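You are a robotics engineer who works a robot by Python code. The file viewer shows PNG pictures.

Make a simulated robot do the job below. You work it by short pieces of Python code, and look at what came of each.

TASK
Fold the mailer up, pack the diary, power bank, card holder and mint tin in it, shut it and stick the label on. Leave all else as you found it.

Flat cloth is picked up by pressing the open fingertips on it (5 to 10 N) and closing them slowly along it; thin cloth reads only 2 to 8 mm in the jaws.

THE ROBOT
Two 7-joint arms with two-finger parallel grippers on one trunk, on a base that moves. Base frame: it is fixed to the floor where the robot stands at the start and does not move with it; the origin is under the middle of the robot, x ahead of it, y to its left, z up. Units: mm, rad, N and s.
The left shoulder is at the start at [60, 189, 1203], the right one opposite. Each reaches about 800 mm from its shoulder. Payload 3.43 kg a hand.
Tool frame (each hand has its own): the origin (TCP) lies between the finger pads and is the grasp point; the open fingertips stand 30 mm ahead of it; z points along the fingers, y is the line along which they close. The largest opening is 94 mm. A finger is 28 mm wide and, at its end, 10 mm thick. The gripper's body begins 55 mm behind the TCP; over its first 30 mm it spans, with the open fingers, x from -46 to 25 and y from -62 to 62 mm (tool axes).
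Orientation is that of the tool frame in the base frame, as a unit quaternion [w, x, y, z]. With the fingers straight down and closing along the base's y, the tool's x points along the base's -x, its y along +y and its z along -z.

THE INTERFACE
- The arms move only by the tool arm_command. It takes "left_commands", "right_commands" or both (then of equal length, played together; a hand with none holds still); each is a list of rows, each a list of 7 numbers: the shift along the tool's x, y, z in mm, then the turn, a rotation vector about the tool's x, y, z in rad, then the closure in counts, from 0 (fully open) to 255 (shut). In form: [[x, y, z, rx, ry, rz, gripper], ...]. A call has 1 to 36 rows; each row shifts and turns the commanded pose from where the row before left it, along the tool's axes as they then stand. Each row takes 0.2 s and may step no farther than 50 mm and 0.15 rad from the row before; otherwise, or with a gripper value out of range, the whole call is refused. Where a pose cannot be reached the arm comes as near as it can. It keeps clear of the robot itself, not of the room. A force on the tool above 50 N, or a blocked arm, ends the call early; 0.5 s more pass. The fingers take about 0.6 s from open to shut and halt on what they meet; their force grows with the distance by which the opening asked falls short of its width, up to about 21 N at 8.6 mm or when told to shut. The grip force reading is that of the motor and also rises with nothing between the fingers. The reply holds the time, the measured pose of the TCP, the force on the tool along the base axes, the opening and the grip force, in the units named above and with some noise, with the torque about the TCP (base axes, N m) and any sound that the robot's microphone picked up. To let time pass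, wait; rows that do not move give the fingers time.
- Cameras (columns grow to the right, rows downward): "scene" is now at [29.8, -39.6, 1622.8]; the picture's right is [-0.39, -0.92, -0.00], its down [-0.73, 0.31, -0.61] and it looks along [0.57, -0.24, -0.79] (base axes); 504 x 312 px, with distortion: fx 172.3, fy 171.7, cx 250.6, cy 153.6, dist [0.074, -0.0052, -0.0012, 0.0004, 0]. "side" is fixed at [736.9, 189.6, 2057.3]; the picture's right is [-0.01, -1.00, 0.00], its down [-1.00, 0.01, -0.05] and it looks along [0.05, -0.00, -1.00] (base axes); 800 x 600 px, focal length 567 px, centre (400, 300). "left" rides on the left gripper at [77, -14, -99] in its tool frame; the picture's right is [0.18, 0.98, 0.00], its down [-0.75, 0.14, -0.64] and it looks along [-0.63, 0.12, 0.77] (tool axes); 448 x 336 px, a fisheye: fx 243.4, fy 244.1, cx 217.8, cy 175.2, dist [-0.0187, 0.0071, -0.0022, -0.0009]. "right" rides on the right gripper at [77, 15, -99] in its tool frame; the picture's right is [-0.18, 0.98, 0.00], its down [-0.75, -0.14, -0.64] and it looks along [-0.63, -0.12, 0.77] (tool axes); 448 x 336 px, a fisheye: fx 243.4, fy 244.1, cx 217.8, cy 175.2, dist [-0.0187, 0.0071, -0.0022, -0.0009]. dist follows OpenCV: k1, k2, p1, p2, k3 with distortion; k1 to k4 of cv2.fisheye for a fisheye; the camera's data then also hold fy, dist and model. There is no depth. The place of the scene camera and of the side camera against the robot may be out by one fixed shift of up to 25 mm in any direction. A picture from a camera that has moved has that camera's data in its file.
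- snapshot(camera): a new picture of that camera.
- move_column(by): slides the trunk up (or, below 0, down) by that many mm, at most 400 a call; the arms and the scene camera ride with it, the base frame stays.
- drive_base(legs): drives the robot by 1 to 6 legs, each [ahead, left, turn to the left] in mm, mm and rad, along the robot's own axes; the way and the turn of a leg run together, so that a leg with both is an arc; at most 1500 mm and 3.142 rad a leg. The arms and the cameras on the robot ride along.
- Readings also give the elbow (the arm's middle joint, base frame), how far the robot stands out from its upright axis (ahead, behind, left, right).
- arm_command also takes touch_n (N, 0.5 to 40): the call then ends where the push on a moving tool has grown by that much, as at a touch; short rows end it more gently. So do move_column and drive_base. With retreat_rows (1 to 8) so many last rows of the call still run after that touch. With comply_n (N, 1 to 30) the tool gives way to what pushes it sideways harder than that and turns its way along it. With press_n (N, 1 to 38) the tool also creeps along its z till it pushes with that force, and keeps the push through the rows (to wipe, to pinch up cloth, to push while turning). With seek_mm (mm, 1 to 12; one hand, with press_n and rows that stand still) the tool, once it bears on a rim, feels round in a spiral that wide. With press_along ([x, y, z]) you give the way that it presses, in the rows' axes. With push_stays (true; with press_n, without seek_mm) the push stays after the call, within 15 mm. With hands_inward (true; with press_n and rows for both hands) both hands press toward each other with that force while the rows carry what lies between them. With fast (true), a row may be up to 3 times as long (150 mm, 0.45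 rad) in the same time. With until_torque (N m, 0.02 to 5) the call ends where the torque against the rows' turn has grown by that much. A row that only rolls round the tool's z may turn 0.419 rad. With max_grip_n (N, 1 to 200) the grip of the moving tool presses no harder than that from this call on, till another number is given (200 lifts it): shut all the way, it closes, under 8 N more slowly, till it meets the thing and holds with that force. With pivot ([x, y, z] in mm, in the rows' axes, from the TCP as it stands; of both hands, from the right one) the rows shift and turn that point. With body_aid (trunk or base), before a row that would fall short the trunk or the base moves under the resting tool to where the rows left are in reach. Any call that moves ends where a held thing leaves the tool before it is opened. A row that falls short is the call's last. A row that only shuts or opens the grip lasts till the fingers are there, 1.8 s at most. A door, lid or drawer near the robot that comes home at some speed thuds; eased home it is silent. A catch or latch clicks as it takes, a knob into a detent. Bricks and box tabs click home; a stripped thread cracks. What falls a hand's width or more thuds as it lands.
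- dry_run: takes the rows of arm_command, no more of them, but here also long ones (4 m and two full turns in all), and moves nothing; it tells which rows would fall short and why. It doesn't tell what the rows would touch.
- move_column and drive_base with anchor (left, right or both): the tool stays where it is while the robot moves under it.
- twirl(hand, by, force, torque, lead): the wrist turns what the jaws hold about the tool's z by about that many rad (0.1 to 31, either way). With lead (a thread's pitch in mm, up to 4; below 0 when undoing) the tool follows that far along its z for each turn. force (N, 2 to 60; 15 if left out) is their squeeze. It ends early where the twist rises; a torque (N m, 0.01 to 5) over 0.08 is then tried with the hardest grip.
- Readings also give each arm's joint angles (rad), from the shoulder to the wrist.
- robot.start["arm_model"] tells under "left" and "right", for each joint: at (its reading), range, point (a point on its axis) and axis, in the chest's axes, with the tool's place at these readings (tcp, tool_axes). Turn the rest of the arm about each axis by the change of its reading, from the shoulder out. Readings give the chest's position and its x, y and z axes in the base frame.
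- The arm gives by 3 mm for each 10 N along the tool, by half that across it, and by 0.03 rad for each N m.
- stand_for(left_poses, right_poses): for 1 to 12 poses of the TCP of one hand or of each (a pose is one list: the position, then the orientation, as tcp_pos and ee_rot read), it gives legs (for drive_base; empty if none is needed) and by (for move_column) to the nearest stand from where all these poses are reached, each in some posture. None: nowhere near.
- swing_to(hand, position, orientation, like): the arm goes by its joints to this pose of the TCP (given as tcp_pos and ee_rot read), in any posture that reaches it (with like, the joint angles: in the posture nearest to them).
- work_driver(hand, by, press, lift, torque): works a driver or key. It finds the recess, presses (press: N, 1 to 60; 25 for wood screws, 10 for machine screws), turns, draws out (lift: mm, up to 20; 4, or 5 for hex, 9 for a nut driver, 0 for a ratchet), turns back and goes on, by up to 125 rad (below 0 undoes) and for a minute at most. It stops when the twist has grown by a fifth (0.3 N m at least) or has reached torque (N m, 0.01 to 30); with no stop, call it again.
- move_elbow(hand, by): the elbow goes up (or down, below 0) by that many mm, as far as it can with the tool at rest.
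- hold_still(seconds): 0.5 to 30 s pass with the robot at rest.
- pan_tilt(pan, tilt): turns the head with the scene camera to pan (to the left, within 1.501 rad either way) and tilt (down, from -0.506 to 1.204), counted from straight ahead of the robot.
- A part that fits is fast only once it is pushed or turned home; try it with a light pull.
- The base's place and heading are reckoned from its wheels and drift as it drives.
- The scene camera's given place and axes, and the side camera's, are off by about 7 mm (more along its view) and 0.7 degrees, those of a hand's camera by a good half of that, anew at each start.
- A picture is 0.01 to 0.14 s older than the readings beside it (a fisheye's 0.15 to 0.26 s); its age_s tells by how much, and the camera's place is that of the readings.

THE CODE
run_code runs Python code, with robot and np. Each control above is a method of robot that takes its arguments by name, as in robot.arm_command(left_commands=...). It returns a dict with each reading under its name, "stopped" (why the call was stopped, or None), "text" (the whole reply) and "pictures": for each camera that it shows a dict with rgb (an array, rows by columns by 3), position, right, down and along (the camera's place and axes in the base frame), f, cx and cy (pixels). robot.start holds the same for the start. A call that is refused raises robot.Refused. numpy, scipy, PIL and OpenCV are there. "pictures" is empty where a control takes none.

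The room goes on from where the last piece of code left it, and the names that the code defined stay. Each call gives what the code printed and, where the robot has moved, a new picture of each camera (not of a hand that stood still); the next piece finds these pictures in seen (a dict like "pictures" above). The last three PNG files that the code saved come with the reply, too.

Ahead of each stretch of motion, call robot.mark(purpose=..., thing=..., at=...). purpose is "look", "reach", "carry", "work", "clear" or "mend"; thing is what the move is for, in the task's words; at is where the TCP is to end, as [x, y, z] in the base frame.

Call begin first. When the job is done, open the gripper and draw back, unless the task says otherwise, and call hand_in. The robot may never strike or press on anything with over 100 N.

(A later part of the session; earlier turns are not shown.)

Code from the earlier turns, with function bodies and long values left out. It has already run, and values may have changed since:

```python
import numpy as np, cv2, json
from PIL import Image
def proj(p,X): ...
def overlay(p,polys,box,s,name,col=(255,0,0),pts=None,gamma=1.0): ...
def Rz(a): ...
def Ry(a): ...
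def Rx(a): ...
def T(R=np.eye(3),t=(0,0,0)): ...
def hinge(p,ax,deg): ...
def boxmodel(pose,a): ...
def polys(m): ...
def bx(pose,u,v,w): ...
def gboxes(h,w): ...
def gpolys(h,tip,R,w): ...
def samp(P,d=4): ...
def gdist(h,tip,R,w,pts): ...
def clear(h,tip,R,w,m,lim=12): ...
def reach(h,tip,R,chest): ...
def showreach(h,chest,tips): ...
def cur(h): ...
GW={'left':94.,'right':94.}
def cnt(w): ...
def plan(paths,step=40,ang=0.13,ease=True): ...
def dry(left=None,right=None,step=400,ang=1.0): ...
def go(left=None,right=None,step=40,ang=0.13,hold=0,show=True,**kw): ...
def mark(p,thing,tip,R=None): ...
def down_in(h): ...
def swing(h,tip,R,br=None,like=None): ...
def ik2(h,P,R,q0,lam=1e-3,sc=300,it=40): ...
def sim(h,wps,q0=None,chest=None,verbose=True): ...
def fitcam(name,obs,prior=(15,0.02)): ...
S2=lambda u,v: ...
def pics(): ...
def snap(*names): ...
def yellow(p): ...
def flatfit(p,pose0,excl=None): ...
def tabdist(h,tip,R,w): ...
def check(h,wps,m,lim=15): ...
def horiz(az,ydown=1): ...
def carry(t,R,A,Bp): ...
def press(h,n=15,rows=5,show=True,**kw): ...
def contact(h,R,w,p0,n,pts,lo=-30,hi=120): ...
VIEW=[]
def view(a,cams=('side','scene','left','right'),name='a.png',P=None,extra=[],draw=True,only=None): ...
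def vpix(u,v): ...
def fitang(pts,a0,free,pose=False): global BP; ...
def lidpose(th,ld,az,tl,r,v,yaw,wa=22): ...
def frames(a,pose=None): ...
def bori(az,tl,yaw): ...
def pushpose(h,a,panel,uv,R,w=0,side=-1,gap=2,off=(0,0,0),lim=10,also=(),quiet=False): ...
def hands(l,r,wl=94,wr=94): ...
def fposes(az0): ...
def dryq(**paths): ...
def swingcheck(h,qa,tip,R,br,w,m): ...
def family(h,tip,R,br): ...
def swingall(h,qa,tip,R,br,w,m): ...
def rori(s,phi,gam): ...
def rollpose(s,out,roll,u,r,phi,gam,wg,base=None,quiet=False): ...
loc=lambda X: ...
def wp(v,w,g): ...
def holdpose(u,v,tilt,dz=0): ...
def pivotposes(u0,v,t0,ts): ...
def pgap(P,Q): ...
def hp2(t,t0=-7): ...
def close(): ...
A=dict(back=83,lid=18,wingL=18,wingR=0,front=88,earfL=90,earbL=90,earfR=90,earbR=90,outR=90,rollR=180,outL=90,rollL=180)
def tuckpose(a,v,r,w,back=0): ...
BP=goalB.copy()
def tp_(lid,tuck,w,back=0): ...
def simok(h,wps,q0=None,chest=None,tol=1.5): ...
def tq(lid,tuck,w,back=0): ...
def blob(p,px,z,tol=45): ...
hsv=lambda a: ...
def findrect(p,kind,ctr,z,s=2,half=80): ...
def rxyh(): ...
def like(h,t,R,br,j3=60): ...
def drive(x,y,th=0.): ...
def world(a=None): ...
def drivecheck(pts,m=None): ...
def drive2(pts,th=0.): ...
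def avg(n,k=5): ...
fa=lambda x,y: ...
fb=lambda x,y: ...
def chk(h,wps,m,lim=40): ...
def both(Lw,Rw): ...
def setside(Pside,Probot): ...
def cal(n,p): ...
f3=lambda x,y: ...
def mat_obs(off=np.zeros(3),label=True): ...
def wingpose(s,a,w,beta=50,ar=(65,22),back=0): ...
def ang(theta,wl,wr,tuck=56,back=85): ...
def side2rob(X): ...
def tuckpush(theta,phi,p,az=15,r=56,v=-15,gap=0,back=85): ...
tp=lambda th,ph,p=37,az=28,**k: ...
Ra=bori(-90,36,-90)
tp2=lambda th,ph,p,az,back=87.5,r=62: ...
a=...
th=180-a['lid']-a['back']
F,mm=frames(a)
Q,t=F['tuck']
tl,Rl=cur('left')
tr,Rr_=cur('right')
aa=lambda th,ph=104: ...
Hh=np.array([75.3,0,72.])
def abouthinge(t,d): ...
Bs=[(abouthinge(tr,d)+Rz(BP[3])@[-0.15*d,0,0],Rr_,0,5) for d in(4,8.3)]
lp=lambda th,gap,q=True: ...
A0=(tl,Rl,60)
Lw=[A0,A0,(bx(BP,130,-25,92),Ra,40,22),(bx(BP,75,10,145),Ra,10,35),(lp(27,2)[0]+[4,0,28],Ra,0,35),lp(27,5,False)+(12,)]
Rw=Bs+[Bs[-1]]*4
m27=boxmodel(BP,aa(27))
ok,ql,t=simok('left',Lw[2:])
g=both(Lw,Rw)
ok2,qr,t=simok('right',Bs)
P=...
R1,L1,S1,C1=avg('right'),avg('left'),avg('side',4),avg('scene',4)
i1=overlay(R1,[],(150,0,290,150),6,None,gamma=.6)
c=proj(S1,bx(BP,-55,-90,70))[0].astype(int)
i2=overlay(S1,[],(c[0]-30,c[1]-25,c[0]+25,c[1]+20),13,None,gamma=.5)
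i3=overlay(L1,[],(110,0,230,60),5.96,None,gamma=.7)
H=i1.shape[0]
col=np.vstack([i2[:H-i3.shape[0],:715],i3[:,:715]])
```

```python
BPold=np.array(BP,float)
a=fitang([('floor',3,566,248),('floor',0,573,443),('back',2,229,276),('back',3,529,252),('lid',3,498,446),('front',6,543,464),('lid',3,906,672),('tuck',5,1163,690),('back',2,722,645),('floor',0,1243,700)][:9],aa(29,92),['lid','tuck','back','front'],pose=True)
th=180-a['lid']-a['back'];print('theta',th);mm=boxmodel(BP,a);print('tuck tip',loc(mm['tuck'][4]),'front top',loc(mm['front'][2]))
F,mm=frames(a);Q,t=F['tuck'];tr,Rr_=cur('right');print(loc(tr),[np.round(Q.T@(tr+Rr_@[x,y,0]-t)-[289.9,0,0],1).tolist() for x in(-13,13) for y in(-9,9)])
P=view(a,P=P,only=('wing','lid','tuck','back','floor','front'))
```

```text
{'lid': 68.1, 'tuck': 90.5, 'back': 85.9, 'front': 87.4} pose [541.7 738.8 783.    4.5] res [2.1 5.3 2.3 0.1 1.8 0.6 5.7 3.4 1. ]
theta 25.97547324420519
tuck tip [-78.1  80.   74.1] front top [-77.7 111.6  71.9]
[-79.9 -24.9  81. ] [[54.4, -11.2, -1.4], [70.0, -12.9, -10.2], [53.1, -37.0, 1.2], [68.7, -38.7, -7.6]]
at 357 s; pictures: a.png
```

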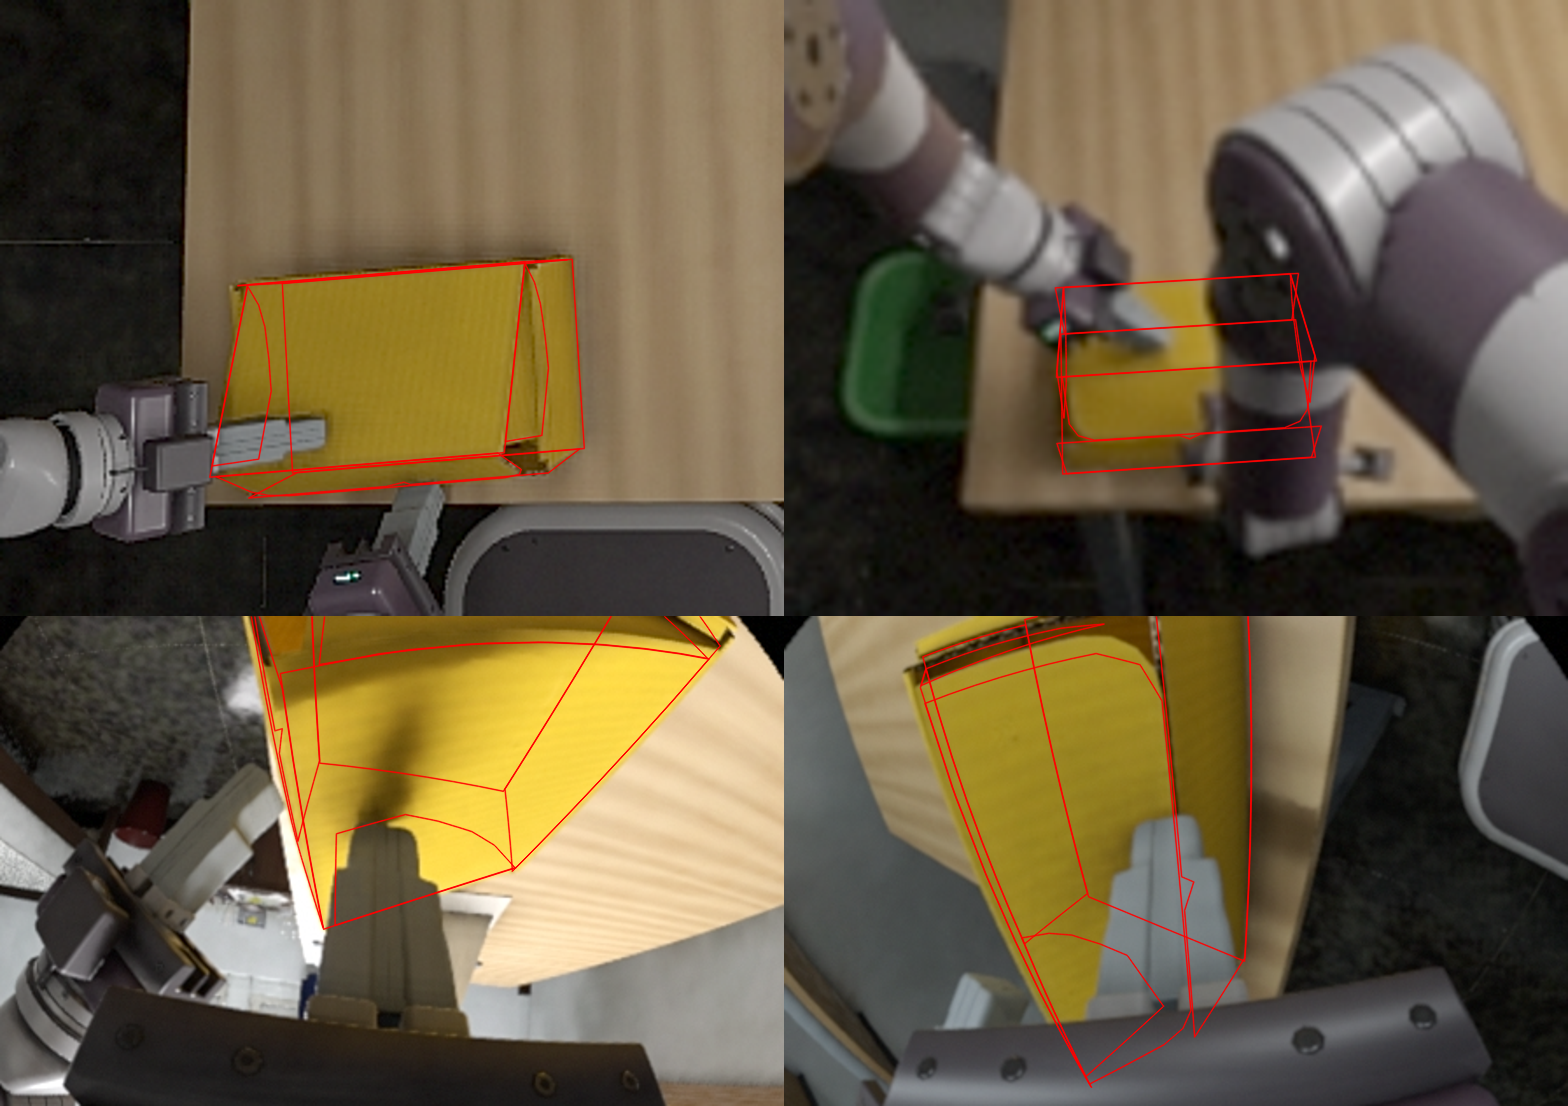

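```python
A.update(a);tl,Rl=cur('left');tr,Rr_=cur('right')
Rb2=bori(8,24,98);cpt=tr+Rr_@[13,-9,0];Bup=(cpt+[0,0,20]+Rz(BP[3])@[1.5,0,0]-Rb2@[13,-9,0],Rb2,0,6)
Ra=bori(-90,34,-90);AP=(bx(BP,81.5+4+24+15,-40,42),Ra,48)
A0=(tl,Rl,0)
Lw=[A0,(tl+[14,-3,22],Rl,0,20),(bx(BP,80,8,150),Ra,20,35),(bx(BP,136,-25,95),Ra,44,35),(AP[0]+Rz(BP[3])@[6,0,2],Ra,48,22),AP+(5,)]
Rw=[Bup]*6
m29=boxmodel(BP,dict(a,lid=180-29-a['back'],tuck=83));m29.pop('floor')
ok,ql,t=simok('left',Lw[1:]);print(t);c=chk('left',Lw[1:],m29,30);g=both(Lw,Rw);ok2,qr,t=simok('right',[Bup]);print(t)
if ok and ok2 and g>25 and c>=1:
    mark('mend','tuck flap of the mailer',*Bup[:2])
    r=go(left=Lw,right=Rw,hold=2)
    P=view(dict(a,lid=180-29-a['back'],tuck=83),only=('wing','lid','tuck','back','floor','front'))
```

```text
[532, 758, 943] [-6, 30, 42, 83, -117, -40, 43] miss 0 margin 47 minj6 39
   [621, 753, 933] [-6, 47, 29, 67, -128, -44, 60] miss 0 margin 36 minj6 41
   [679, 725, 878] [-9, 71, 16, 45, -134, -49, 72] miss 0 margin 30 minj6 44
   [675, 709, 827] [-10, 81, 14, 39, -133, -47, 72] miss 0 margin 30 minj6 47
   [669, 709, 825] [-11, 79, 16, 41, -132, -46, 70] miss 0 margin 32 minj6 46

  left {'lid': (6, 'fin-', [669, 709, 825]), 'tuck': (21, 'tip-', [525, 759, 932]), 'back': (6, 'fin-', [669, 709, 825]), 'earbL': (19, 'cam', [669, 709, 825]), 'wingL': (18, 'cam', [669, 709, 825]), 'outL': (21, 'cam', [669, 709, 825]), 'inL': (23, 'cam', [669, 709, 825])}
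  hands 23
   [464, 707, 885] [-29, 17, 58, 102, 19, -20, -93] miss 0 margin 30 minj6 20
at 357 s; pictures: none, as the robot has not moved
```

```python
import inspect
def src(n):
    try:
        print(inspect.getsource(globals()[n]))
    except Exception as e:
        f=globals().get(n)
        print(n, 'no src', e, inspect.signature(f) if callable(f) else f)
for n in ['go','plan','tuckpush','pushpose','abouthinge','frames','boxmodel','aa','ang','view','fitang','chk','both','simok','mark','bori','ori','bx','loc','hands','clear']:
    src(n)
print(Lw,Rw,Bup,AP,Ra)
print(a,A,BP)
```

```text
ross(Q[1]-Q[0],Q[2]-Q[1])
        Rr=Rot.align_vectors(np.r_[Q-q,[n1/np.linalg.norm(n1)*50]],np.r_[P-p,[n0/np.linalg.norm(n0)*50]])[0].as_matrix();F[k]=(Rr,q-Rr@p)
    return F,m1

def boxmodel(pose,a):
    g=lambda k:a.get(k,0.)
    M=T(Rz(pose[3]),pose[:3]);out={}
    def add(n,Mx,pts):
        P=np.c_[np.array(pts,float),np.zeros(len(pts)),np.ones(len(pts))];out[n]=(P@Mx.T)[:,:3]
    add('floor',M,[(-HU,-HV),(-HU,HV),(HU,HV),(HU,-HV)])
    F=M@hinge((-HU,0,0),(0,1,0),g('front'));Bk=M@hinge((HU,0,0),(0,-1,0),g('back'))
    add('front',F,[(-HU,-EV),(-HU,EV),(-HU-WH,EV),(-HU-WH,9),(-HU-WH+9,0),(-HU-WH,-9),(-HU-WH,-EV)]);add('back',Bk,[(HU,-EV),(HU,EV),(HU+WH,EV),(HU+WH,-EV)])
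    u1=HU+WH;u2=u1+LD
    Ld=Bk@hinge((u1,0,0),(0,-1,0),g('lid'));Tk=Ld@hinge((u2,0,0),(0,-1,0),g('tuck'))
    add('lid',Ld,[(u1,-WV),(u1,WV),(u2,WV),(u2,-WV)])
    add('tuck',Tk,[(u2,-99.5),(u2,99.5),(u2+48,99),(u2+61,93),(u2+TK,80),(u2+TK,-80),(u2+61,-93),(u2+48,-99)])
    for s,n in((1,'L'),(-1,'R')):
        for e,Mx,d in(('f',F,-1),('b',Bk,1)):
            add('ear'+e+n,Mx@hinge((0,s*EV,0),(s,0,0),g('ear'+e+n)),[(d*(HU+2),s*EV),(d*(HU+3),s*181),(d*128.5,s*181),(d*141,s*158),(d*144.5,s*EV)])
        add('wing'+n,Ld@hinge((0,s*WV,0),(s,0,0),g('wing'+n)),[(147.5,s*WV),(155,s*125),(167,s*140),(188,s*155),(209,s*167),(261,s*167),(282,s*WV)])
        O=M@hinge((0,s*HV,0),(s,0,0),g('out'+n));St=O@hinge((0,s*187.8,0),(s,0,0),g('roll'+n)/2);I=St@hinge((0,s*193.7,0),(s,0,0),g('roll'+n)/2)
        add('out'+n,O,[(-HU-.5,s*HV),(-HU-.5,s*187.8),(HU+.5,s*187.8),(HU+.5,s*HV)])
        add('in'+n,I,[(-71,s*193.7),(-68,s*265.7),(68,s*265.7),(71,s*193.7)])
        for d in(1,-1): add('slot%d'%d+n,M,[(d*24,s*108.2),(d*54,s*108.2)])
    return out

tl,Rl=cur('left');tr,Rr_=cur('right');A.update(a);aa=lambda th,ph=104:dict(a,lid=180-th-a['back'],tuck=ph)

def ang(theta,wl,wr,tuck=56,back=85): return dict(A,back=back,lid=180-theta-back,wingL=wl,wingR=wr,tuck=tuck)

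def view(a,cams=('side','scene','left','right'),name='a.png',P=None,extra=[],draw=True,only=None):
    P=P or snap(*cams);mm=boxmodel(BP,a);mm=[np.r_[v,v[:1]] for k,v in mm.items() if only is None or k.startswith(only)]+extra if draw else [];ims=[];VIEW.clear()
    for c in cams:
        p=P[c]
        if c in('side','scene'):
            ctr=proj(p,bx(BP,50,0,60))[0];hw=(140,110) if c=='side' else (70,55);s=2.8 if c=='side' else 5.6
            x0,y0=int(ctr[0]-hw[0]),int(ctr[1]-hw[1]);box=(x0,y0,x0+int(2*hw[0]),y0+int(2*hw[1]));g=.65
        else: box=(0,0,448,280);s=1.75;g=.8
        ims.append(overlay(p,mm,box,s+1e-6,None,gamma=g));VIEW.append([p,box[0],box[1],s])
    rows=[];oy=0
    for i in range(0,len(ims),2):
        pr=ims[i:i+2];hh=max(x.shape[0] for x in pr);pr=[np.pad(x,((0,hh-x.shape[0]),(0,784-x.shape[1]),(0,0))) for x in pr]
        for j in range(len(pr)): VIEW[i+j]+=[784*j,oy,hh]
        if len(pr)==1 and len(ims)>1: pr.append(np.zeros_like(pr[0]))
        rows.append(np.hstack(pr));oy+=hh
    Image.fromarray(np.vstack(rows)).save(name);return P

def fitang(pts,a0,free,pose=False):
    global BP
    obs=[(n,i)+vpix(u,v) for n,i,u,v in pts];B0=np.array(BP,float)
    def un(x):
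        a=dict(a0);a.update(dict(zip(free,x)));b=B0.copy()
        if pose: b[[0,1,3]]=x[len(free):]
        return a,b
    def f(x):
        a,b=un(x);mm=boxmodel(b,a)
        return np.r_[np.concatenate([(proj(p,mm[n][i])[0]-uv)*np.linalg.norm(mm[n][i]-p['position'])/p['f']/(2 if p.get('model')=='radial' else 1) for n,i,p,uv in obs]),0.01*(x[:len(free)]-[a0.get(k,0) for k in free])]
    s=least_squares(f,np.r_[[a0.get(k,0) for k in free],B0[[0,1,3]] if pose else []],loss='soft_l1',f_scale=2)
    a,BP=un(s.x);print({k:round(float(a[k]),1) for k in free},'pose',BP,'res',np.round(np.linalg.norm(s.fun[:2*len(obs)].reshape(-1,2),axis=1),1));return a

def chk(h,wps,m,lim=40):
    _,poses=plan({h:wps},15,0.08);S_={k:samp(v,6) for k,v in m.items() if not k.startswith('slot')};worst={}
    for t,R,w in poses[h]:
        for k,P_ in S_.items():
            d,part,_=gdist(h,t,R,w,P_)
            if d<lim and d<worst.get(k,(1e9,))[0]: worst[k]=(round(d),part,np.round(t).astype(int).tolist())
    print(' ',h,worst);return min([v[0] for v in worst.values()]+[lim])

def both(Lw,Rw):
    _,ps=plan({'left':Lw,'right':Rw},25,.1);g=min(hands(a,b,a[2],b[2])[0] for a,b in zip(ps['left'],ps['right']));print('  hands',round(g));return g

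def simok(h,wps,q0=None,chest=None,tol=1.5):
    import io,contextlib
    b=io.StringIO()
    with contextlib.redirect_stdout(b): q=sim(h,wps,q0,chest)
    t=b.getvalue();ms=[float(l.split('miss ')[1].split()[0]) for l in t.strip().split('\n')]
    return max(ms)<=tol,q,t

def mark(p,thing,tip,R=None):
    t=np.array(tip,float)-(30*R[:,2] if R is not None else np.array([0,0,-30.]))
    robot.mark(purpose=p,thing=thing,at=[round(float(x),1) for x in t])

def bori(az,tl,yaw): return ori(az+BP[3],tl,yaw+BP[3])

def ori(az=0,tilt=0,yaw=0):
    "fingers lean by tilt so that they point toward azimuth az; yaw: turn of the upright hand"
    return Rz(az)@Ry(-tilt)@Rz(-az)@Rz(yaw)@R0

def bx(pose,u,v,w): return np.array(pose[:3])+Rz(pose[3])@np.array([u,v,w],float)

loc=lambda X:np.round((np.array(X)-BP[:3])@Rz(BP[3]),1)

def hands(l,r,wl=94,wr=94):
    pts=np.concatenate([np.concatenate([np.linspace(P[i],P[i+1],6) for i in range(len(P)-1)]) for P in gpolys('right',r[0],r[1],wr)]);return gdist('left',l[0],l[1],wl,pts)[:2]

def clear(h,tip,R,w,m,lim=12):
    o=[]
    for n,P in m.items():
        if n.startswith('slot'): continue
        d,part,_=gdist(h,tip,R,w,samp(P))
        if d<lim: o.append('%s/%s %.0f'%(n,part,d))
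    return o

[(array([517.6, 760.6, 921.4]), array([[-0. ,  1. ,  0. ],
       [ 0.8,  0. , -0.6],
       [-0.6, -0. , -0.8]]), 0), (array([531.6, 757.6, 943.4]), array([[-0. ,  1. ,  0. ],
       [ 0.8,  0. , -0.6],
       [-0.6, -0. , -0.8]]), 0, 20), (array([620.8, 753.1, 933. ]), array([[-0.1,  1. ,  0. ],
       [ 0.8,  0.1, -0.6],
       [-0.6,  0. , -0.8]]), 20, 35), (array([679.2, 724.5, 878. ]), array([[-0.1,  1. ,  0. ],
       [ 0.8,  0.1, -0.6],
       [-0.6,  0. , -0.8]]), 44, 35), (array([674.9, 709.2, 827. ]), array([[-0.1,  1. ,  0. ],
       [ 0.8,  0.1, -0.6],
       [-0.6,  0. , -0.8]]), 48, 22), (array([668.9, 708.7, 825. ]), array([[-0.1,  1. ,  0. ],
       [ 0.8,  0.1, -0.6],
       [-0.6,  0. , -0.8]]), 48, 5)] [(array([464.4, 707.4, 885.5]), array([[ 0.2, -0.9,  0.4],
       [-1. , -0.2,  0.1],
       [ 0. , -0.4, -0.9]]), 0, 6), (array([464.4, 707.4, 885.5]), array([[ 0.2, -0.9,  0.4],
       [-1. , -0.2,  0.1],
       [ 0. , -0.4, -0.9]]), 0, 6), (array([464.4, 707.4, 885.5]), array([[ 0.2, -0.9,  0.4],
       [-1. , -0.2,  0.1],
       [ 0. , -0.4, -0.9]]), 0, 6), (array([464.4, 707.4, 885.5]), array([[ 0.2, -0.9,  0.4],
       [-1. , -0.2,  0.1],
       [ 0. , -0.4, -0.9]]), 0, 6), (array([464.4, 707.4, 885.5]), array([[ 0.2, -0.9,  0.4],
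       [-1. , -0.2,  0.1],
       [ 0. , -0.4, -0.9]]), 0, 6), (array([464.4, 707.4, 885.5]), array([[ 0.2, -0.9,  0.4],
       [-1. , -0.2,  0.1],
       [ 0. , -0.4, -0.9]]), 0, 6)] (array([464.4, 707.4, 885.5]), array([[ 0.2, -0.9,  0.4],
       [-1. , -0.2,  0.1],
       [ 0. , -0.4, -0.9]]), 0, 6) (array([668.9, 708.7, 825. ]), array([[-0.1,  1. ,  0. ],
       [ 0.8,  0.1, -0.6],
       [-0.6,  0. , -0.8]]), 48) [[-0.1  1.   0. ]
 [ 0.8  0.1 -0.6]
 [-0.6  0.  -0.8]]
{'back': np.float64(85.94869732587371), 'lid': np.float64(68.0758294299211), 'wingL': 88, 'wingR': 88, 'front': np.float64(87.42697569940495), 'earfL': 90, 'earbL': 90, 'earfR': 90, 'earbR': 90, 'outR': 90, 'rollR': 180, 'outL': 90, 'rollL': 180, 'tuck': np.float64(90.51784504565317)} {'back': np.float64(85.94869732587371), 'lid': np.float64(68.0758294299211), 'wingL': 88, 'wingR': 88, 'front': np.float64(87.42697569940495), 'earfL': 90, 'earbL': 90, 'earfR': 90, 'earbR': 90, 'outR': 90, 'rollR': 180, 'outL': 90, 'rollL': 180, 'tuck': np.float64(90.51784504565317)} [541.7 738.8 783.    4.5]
at 357 s; pictures: none, as the robot has not moved
```

```python
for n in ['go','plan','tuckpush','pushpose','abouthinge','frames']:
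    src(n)
P=view(a,draw=False)
```

```text
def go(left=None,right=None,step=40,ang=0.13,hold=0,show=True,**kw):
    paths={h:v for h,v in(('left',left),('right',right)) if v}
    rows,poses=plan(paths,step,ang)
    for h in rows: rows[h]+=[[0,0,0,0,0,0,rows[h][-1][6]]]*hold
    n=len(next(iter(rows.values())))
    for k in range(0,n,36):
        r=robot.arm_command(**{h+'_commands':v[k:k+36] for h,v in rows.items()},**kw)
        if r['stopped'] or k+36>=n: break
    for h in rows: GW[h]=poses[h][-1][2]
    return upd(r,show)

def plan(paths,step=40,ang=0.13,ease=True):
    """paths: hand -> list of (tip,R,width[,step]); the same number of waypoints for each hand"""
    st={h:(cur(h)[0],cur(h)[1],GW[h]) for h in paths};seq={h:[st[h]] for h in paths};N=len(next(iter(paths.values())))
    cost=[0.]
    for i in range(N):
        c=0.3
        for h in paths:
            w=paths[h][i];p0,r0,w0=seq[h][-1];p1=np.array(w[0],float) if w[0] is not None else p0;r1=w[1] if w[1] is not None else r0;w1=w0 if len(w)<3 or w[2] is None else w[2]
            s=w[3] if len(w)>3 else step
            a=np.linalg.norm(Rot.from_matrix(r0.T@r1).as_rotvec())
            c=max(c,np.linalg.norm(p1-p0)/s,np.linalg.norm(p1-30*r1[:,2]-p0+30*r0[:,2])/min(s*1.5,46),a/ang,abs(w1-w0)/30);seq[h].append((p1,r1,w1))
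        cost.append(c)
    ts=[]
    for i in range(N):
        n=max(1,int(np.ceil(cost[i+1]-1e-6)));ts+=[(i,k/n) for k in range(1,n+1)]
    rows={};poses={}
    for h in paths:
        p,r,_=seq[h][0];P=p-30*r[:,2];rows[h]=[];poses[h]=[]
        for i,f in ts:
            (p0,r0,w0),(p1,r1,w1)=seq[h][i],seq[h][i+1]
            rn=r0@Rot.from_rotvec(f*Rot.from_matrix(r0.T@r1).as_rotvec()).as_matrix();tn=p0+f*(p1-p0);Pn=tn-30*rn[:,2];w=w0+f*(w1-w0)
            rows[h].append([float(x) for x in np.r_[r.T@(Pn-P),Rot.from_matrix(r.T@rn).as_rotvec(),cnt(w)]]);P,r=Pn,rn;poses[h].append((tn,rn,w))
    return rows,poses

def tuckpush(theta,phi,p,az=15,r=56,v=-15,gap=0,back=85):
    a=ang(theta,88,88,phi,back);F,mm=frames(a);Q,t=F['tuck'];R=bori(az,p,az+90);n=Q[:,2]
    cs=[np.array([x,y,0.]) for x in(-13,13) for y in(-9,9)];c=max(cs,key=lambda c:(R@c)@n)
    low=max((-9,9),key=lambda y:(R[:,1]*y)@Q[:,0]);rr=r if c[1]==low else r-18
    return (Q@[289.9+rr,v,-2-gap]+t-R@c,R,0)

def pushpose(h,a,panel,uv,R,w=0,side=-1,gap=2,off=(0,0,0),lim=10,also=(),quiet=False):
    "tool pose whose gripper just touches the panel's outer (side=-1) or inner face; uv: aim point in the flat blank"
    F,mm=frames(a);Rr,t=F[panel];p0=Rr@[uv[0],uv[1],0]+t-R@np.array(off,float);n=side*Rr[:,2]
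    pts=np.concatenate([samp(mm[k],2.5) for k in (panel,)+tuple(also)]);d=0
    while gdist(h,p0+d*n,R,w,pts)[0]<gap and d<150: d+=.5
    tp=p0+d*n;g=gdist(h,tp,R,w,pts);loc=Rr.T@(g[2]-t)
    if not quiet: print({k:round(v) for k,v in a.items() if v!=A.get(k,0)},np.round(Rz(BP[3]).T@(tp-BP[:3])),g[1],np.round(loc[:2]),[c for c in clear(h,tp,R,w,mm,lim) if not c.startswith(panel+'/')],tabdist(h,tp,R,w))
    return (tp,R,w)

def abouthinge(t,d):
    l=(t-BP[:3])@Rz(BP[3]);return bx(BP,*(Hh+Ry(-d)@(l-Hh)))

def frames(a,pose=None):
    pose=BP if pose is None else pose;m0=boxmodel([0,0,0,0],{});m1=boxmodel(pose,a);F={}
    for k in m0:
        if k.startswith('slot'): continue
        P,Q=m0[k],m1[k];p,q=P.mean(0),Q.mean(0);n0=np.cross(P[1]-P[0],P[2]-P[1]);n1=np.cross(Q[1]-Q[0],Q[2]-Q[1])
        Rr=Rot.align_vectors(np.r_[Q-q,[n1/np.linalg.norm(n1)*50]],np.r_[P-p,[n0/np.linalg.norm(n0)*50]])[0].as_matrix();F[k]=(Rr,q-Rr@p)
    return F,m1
at 357 s; pictures: a.png
```

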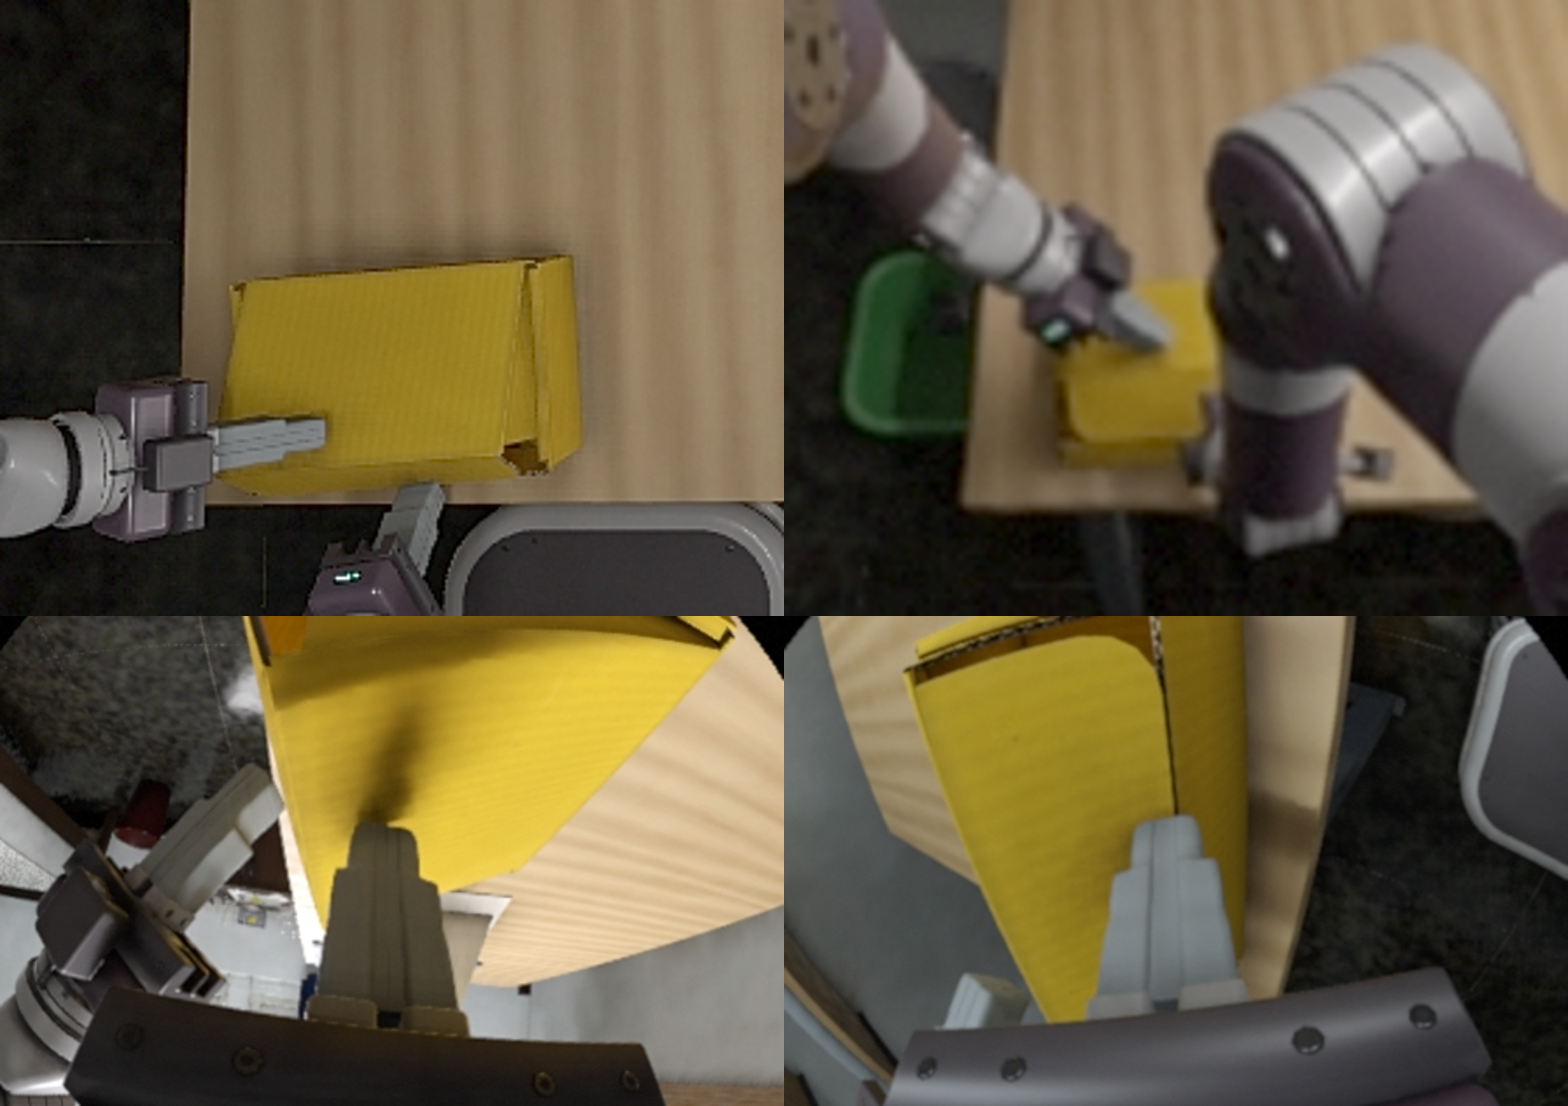

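```python
okl,ql,tl_=simok('left',Lw);okr,qr,tr_=simok('right',Rw);print(tl_,tr_)
mm=boxmodel(BP,a)
cl=chk('left',Lw[1:],mm,25);g=both(Lw,Rw)
print(okl,okr,cl,g,[loc(w[0]) for w in Lw],loc(Rw[0][0]),loc(cur('right')[0]))
if okl and okr and g>=20 and cl>=2:
    mark('mend','mailer (back it from behind, to tuck the flap in)',AP[0],AP[1])
    r=go(left=Lw,right=Rw,hold=2)
    P=view(a)
```

```text
[518, 761, 921] [-6, 30, 46, 82, -113, -39, 37] miss 0 margin 48 minj6 39
   [532, 758, 943] [-6, 30, 42, 83, -117, -40, 43] miss 0 margin 47 minj6 39
   [621, 753, 933] [-6, 47, 29, 67, -128, -44, 60] miss 0 margin 36 minj6 41
   [679, 725, 878] [-9, 71, 16, 45, -134, -49, 72] miss 0 margin 30 minj6 44
   [675, 709, 827] [-10, 81, 14, 39, -133, -47, 72] miss 0 margin 30 minj6 47
   [669, 709, 825] [-11, 79, 16, 41, -132, -46, 70] miss 0 margin 32 minj6 46
    [464, 707, 885] [-29, 17, 58, 102, 19, -20, -93] miss 0 margin 30 minj6 20
   [464, 707, 885] [-29, 17, 58, 102, 19, -20, -93] miss 0 margin 35 minj6 20
   [464, 707, 885] [-29, 17, 58, 102, 19, -20, -93] miss 0 margin 35 minj6 20
   [464, 707, 885] [-29, 17, 58, 102, 19, -20, -93] miss 0 margin 35 minj6 20
   [464, 707, 885] [-29, 17, 58, 102, 19, -20, -93] miss 0 margin 35 minj6 20
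   [464, 707, 885] [-29, 17, 58, 102, 19, -20, -93] miss 0 margin 35 minj6 20

  left {'lid': (6, 'fin-', [669, 709, 825]), 'back': (6, 'fin-', [669, 709, 825]), 'earbL': (19, 'cam', [669, 709, 825]), 'wingL': (18, 'cam', [669, 709, 825]), 'outL': (21, 'cam', [669, 709, 825]), 'inL': (23, 'cam', [669, 709, 825])}
  hands 23
True True 6 22.698711910537252 [array([-22.3,  23.6, 138.4]), array([ -8.6,  19.5, 160.4]), array([ 80.,   8., 150.]), array([136., -25.,  95.]), array([130.5, -40. ,  44. ]), array([124.5, -40. ,  42. ])] [-79.5 -25.3 102.5] [-79.9 -24.9  81. ]
t 360.7 stopped: None
left tip [672.8 707.9 823.3] dir [0.05, -0.56, -0.83] F [2.7, -0.2, 0.2] T [0.01, 0.03, 0.03] w 47.6 gf 0.1 q [-11, 80, 14, 41, -131, -46, 70]
right tip [463.5 705.1 885.5] dir [0.4, 0.09, -0.91] F [-2.3, -0.2, 0.6] T [0.0, 0.05, -0.03] w 0.0 gf 1.7 q [-29, 16, 58, 103, 19, -21, -92]
  > left joints allow a turn about the tool's z of: [4.363, -1.745]
  > right joints allow a turn about the tool's z of: [5.585, -1.396]
  > stops so far: 2, the hardest at 74 N
at 361 s; pictures: scene, right, left, side, a.png
```

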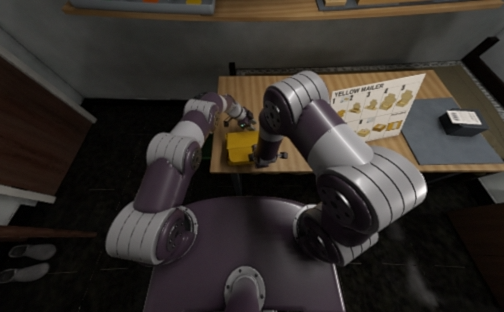

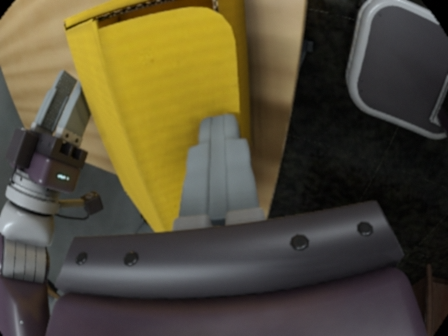

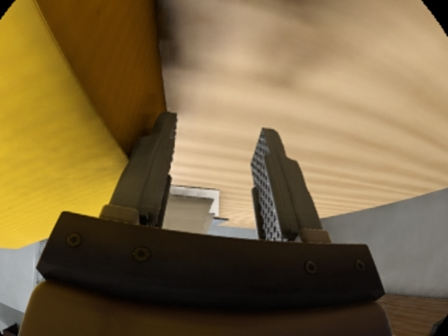

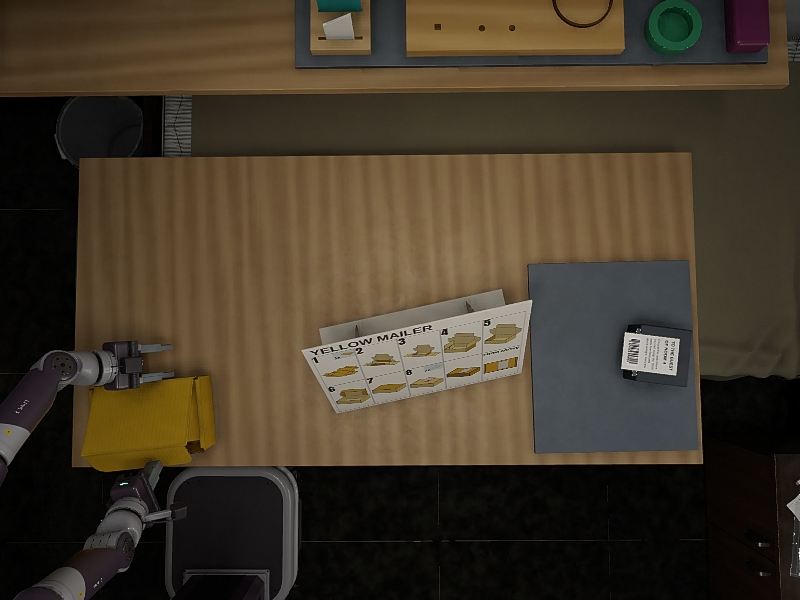

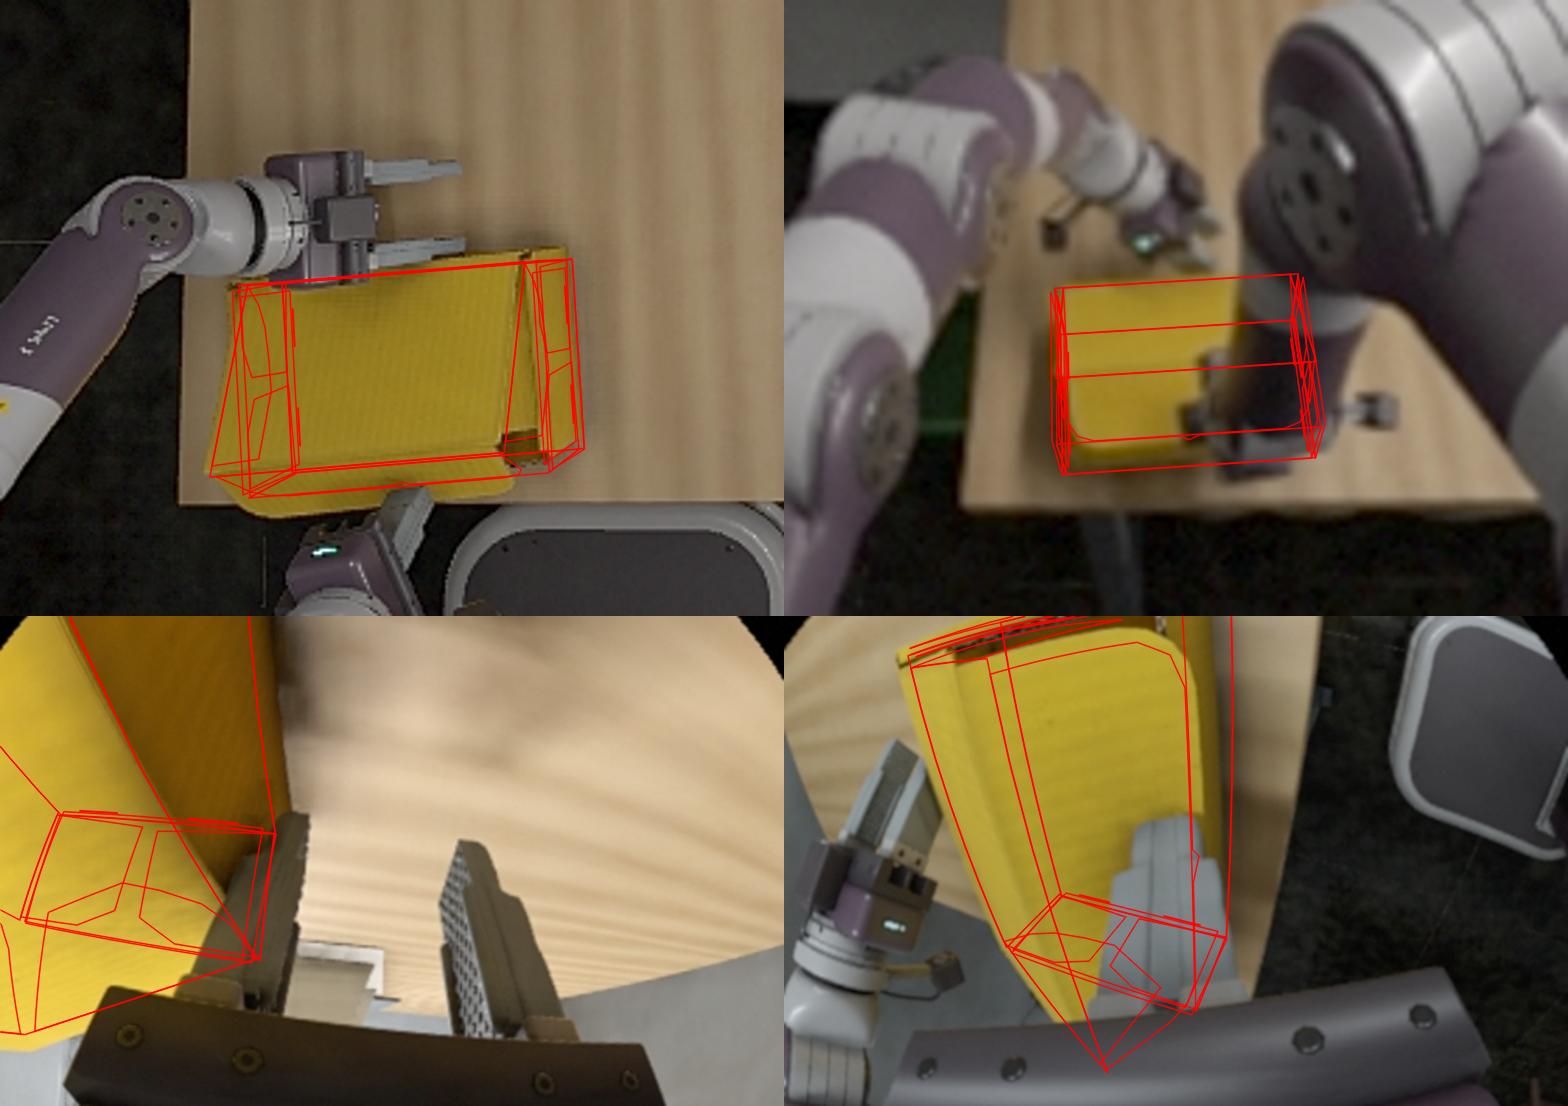

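```python
P=view(a,draw=False)
mm=boxmodel(BP,a)
for k in ['floor','back','lid','tuck','front','outR','outL']:
    print(k)
    for i,X in enumerate(mm[k]):
        o=[]
        for V in VIEW:
            p,x0,y0,s,ox,oy,hh=V;uv=proj(p,X)[0];o.append((int((uv[0]-x0)*s+ox),int((uv[1]-y0)*s+oy)))
        print('  ',i,loc(X),o)
```

```text
floor
   0 [ -74.5 -115.3    0. ] [(582, 446), (1312, 454), (59, 813), (1229, 593)]
   1 [-74.5 115.3   0. ] [(290, 471), (1059, 471), (-121, 536), (1224, 937)]
   2 [ 74.5 115.3   0. ] [(280, 281), (1057, 331), (252, 329), (1060, 895)]
   3 [  74.5 -115.3    0. ] [(570, 257), (1292, 316), (274, 832), (999, 620)]
back
   0 [  74.5 -111.6    0. ] [(565, 257), (1288, 316), (273, 829), (1000, 626)]
   1 [ 74.5 111.6   0. ] [(285, 281), (1061, 331), (250, 339), (1059, 891)]
   2 [ 79.6 111.6  71.8] [(235, 283), (1051, 285), (28, 379), (1005, 946)]
   3 [  79.6 -111.6   71.8] [(533, 259), (1295, 270), (258, 960), (906, 654)]
lid
   0 [  79.6 -104.    71.8] [(523, 259), (1286, 271), (256, 957), (909, 666)]
   1 [ 79.6 104.   71.8] [(245, 282), (1059, 284), (15, 409), (1002, 939)]
   2 [-49.3 104.  134.6] [(207, 475), (1052, 374), (-264, 939), (1106, 1071)]
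   3 [ -49.3 -104.   134.6] [(502, 450), (1313, 358), (23, 1033), (985, 657)]
tuck
   0 [-49.3 -99.5 134.6] [(495, 451), (1307, 358), (19, 1032), (988, 672)]
   1 [-49.3  99.5 134.6] [(214, 474), (1058, 374), (-264, 943), (1105, 1068)]
   2 [-70.   99.   91.3] [(249, 490), (1065, 421), (-246, 785), (1170, 1019)]
   3 [-75.5  93.   79.6] [(266, 493), (1074, 433), (-232, 757), (1186, 1001)]
   4 [-78.1  80.   74.1] [(287, 493), (1090, 437), (-217, 758), (1193, 982)]
   5 [-78.1 -80.   74.1] [(502, 475), (1280, 425), (-13, 906), (1183, 686)]
   6 [-75.5 -93.   79.6] [(517, 472), (1296, 418), (0, 923), (1168, 653)]
   7 [-70.  -99.   91.3] [(519, 467), (1304, 405), (7, 947), (1135, 641)]
front
   0 [ -74.5 -111.6    0. ] [(577, 447), (1308, 454), (57, 810), (1229, 600)]
   1 [-74.5 111.6   0. ] [(295, 470), (1063, 471), (-120, 541), (1225, 933)]
   2 [-77.7 111.6  71.9] [(246, 496), (1053, 440), (-229, 714), (1194, 1010)]
   3 [-77.7   9.   71.9] [(384, 484), (1175, 432), (-123, 834), (1191, 881)]
   4 [-77.3   0.   62.9] [(401, 480), (1186, 436), (-103, 822), (1197, 854)]
   5 [-77.7  -9.   71.9] [(408, 482), (1196, 431), (-98, 851), (1191, 848)]
   6 [ -77.7 -111.6   71.9] [(546, 471), (1317, 423), (18, 918), (1180, 600)]
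outR
   0 [ -75.  -115.3    0. ] [(582, 447), (1312, 454), (59, 813), (1230, 593)]
   1 [ -75.  -115.3   72.5] [(550, 467), (1321, 420), (24, 921), (1171, 591)]
   2 [  75.  -115.3   72.5] [(538, 264), (1299, 273), (250, 961), (908, 647)]
   3 [  75.  -115.3    0. ] [(570, 256), (1292, 316), (274, 832), (998, 621)]
outL
   0 [-75.  115.3   0. ] [(290, 471), (1059, 471), (-121, 537), (1225, 937)]
   1 [-75.  115.3  72.5] [(241, 492), (1048, 437), (-229, 710), (1190, 1013)]
   2 [ 75.  115.3  72.5] [(230, 290), (1047, 289), (1, 402), (1010, 951)]
   3 [ 75.  115.3   0. ] [(280, 280), (1057, 330), (254, 329), (1059, 894)]
at 361 s; pictures: a.png
```

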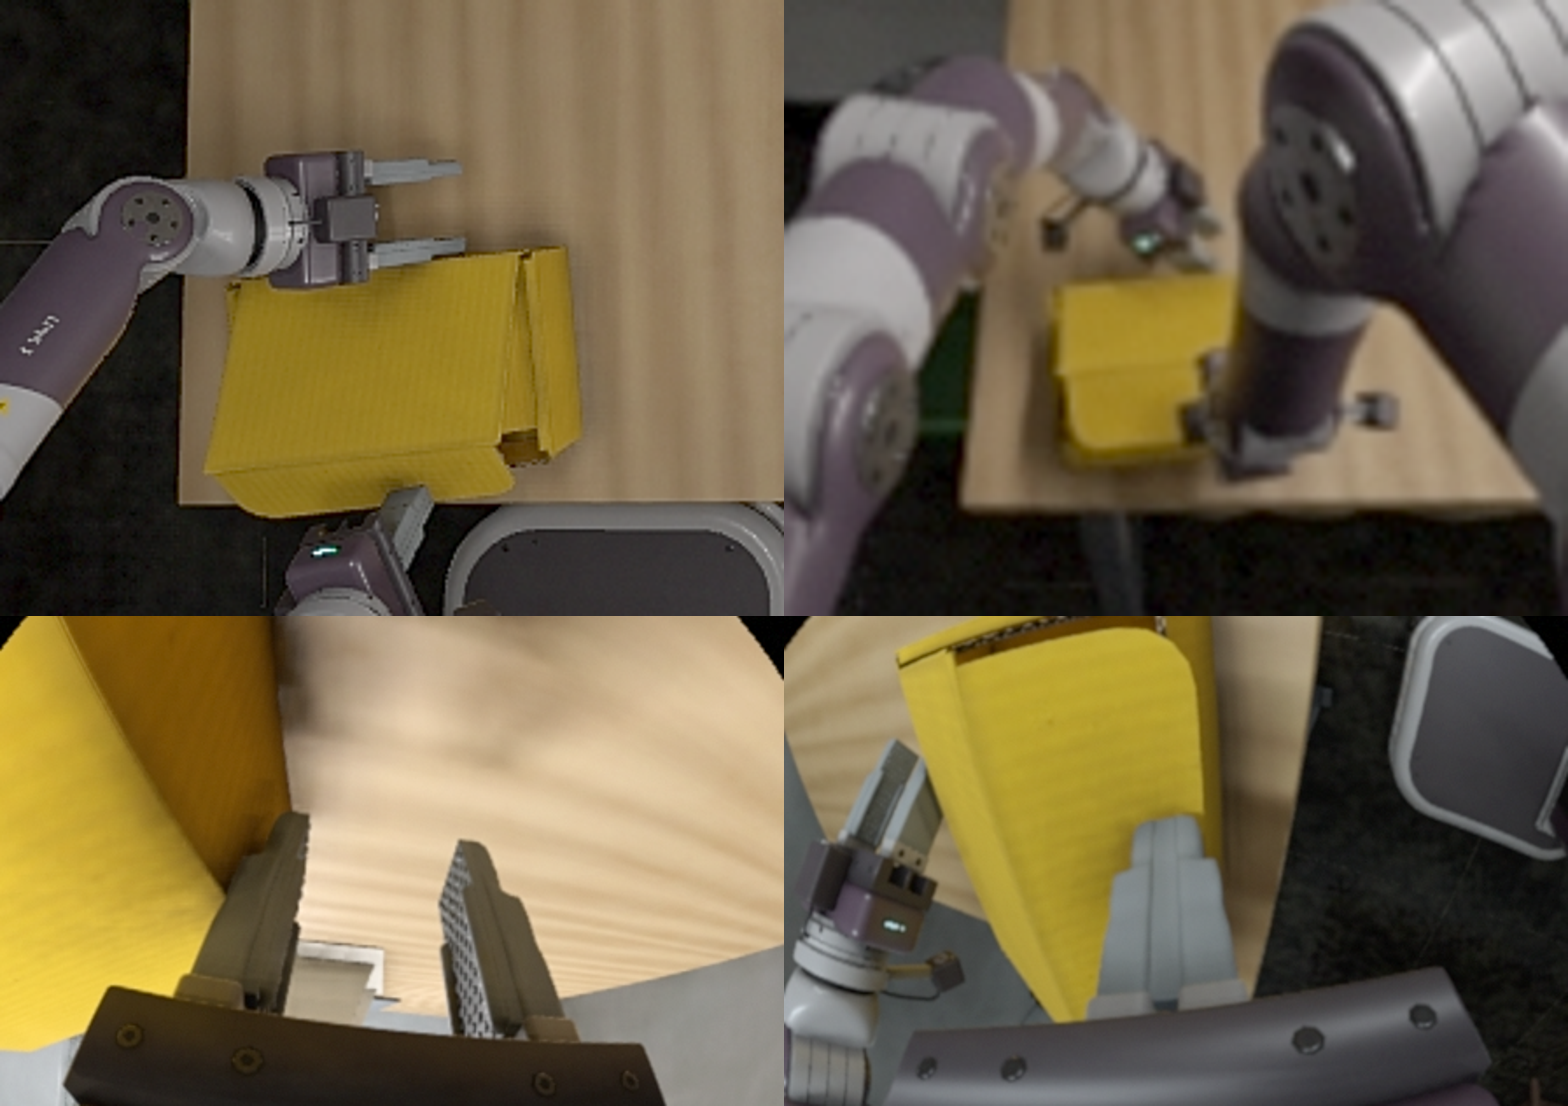

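```python
pts=[('outR',0,580,438),('outR',1,548,457),('outR',3,567,247),('lid',0,518,253),('lid',1,241,281),('lid',2,204,472),('lid',3,497,441),('tuck',4,275,517),('tuck',5,497,494),
('lid',3,952,650),('lid',0,899,662),('tuck',5,1192,668),('tuck',6,1170,637),('tuck',7,1130,629),('lid',2,1055,374),('tuck',4,1095,447),('floor',3,292,818)]
a=fitang(pts[:-1],a,['back','lid','tuck'],pose=True);A.update(a);print(180-a['back']-a['lid'])
P=view(a,P=P,only=('lid','tuck','front','back','out'))
mm=boxmodel(BP,a);print(loc(mm['tuck'][4]),loc(mm['tuck'][5]),loc(mm['front'][2]),loc(mm['lid'][2]),loc(cur('right')[0]),loc(cur('left')[0]))
for h in('left','right'):
    t,R=cur(h);print(h,clear(h,t,R,GW[h],mm,15))
```

```text
{'back': 87.4, 'lid': 64.7, 'tuck': 74.5} pose [547.9 740.9 783.    5.7] res [2.6 2.8 0.4 1.2 1.6 0.6 2.2 3.7 0.4 5.5 8.8 9.5 7.1 5.2 1.6 1. ]
27.87293099203478
[-95.1  80.   90.3] [-95.1 -80.   90.3] [-77.7 111.6  71.9] [-49. 104. 139.] [-87.5 -27.3 102.5] [121.  -45.3  40.3]
left ['back/fin- 4', 'lid/fin- 4']
right ['tuck/tip- -1']
at 361 s; pictures: a.png
```

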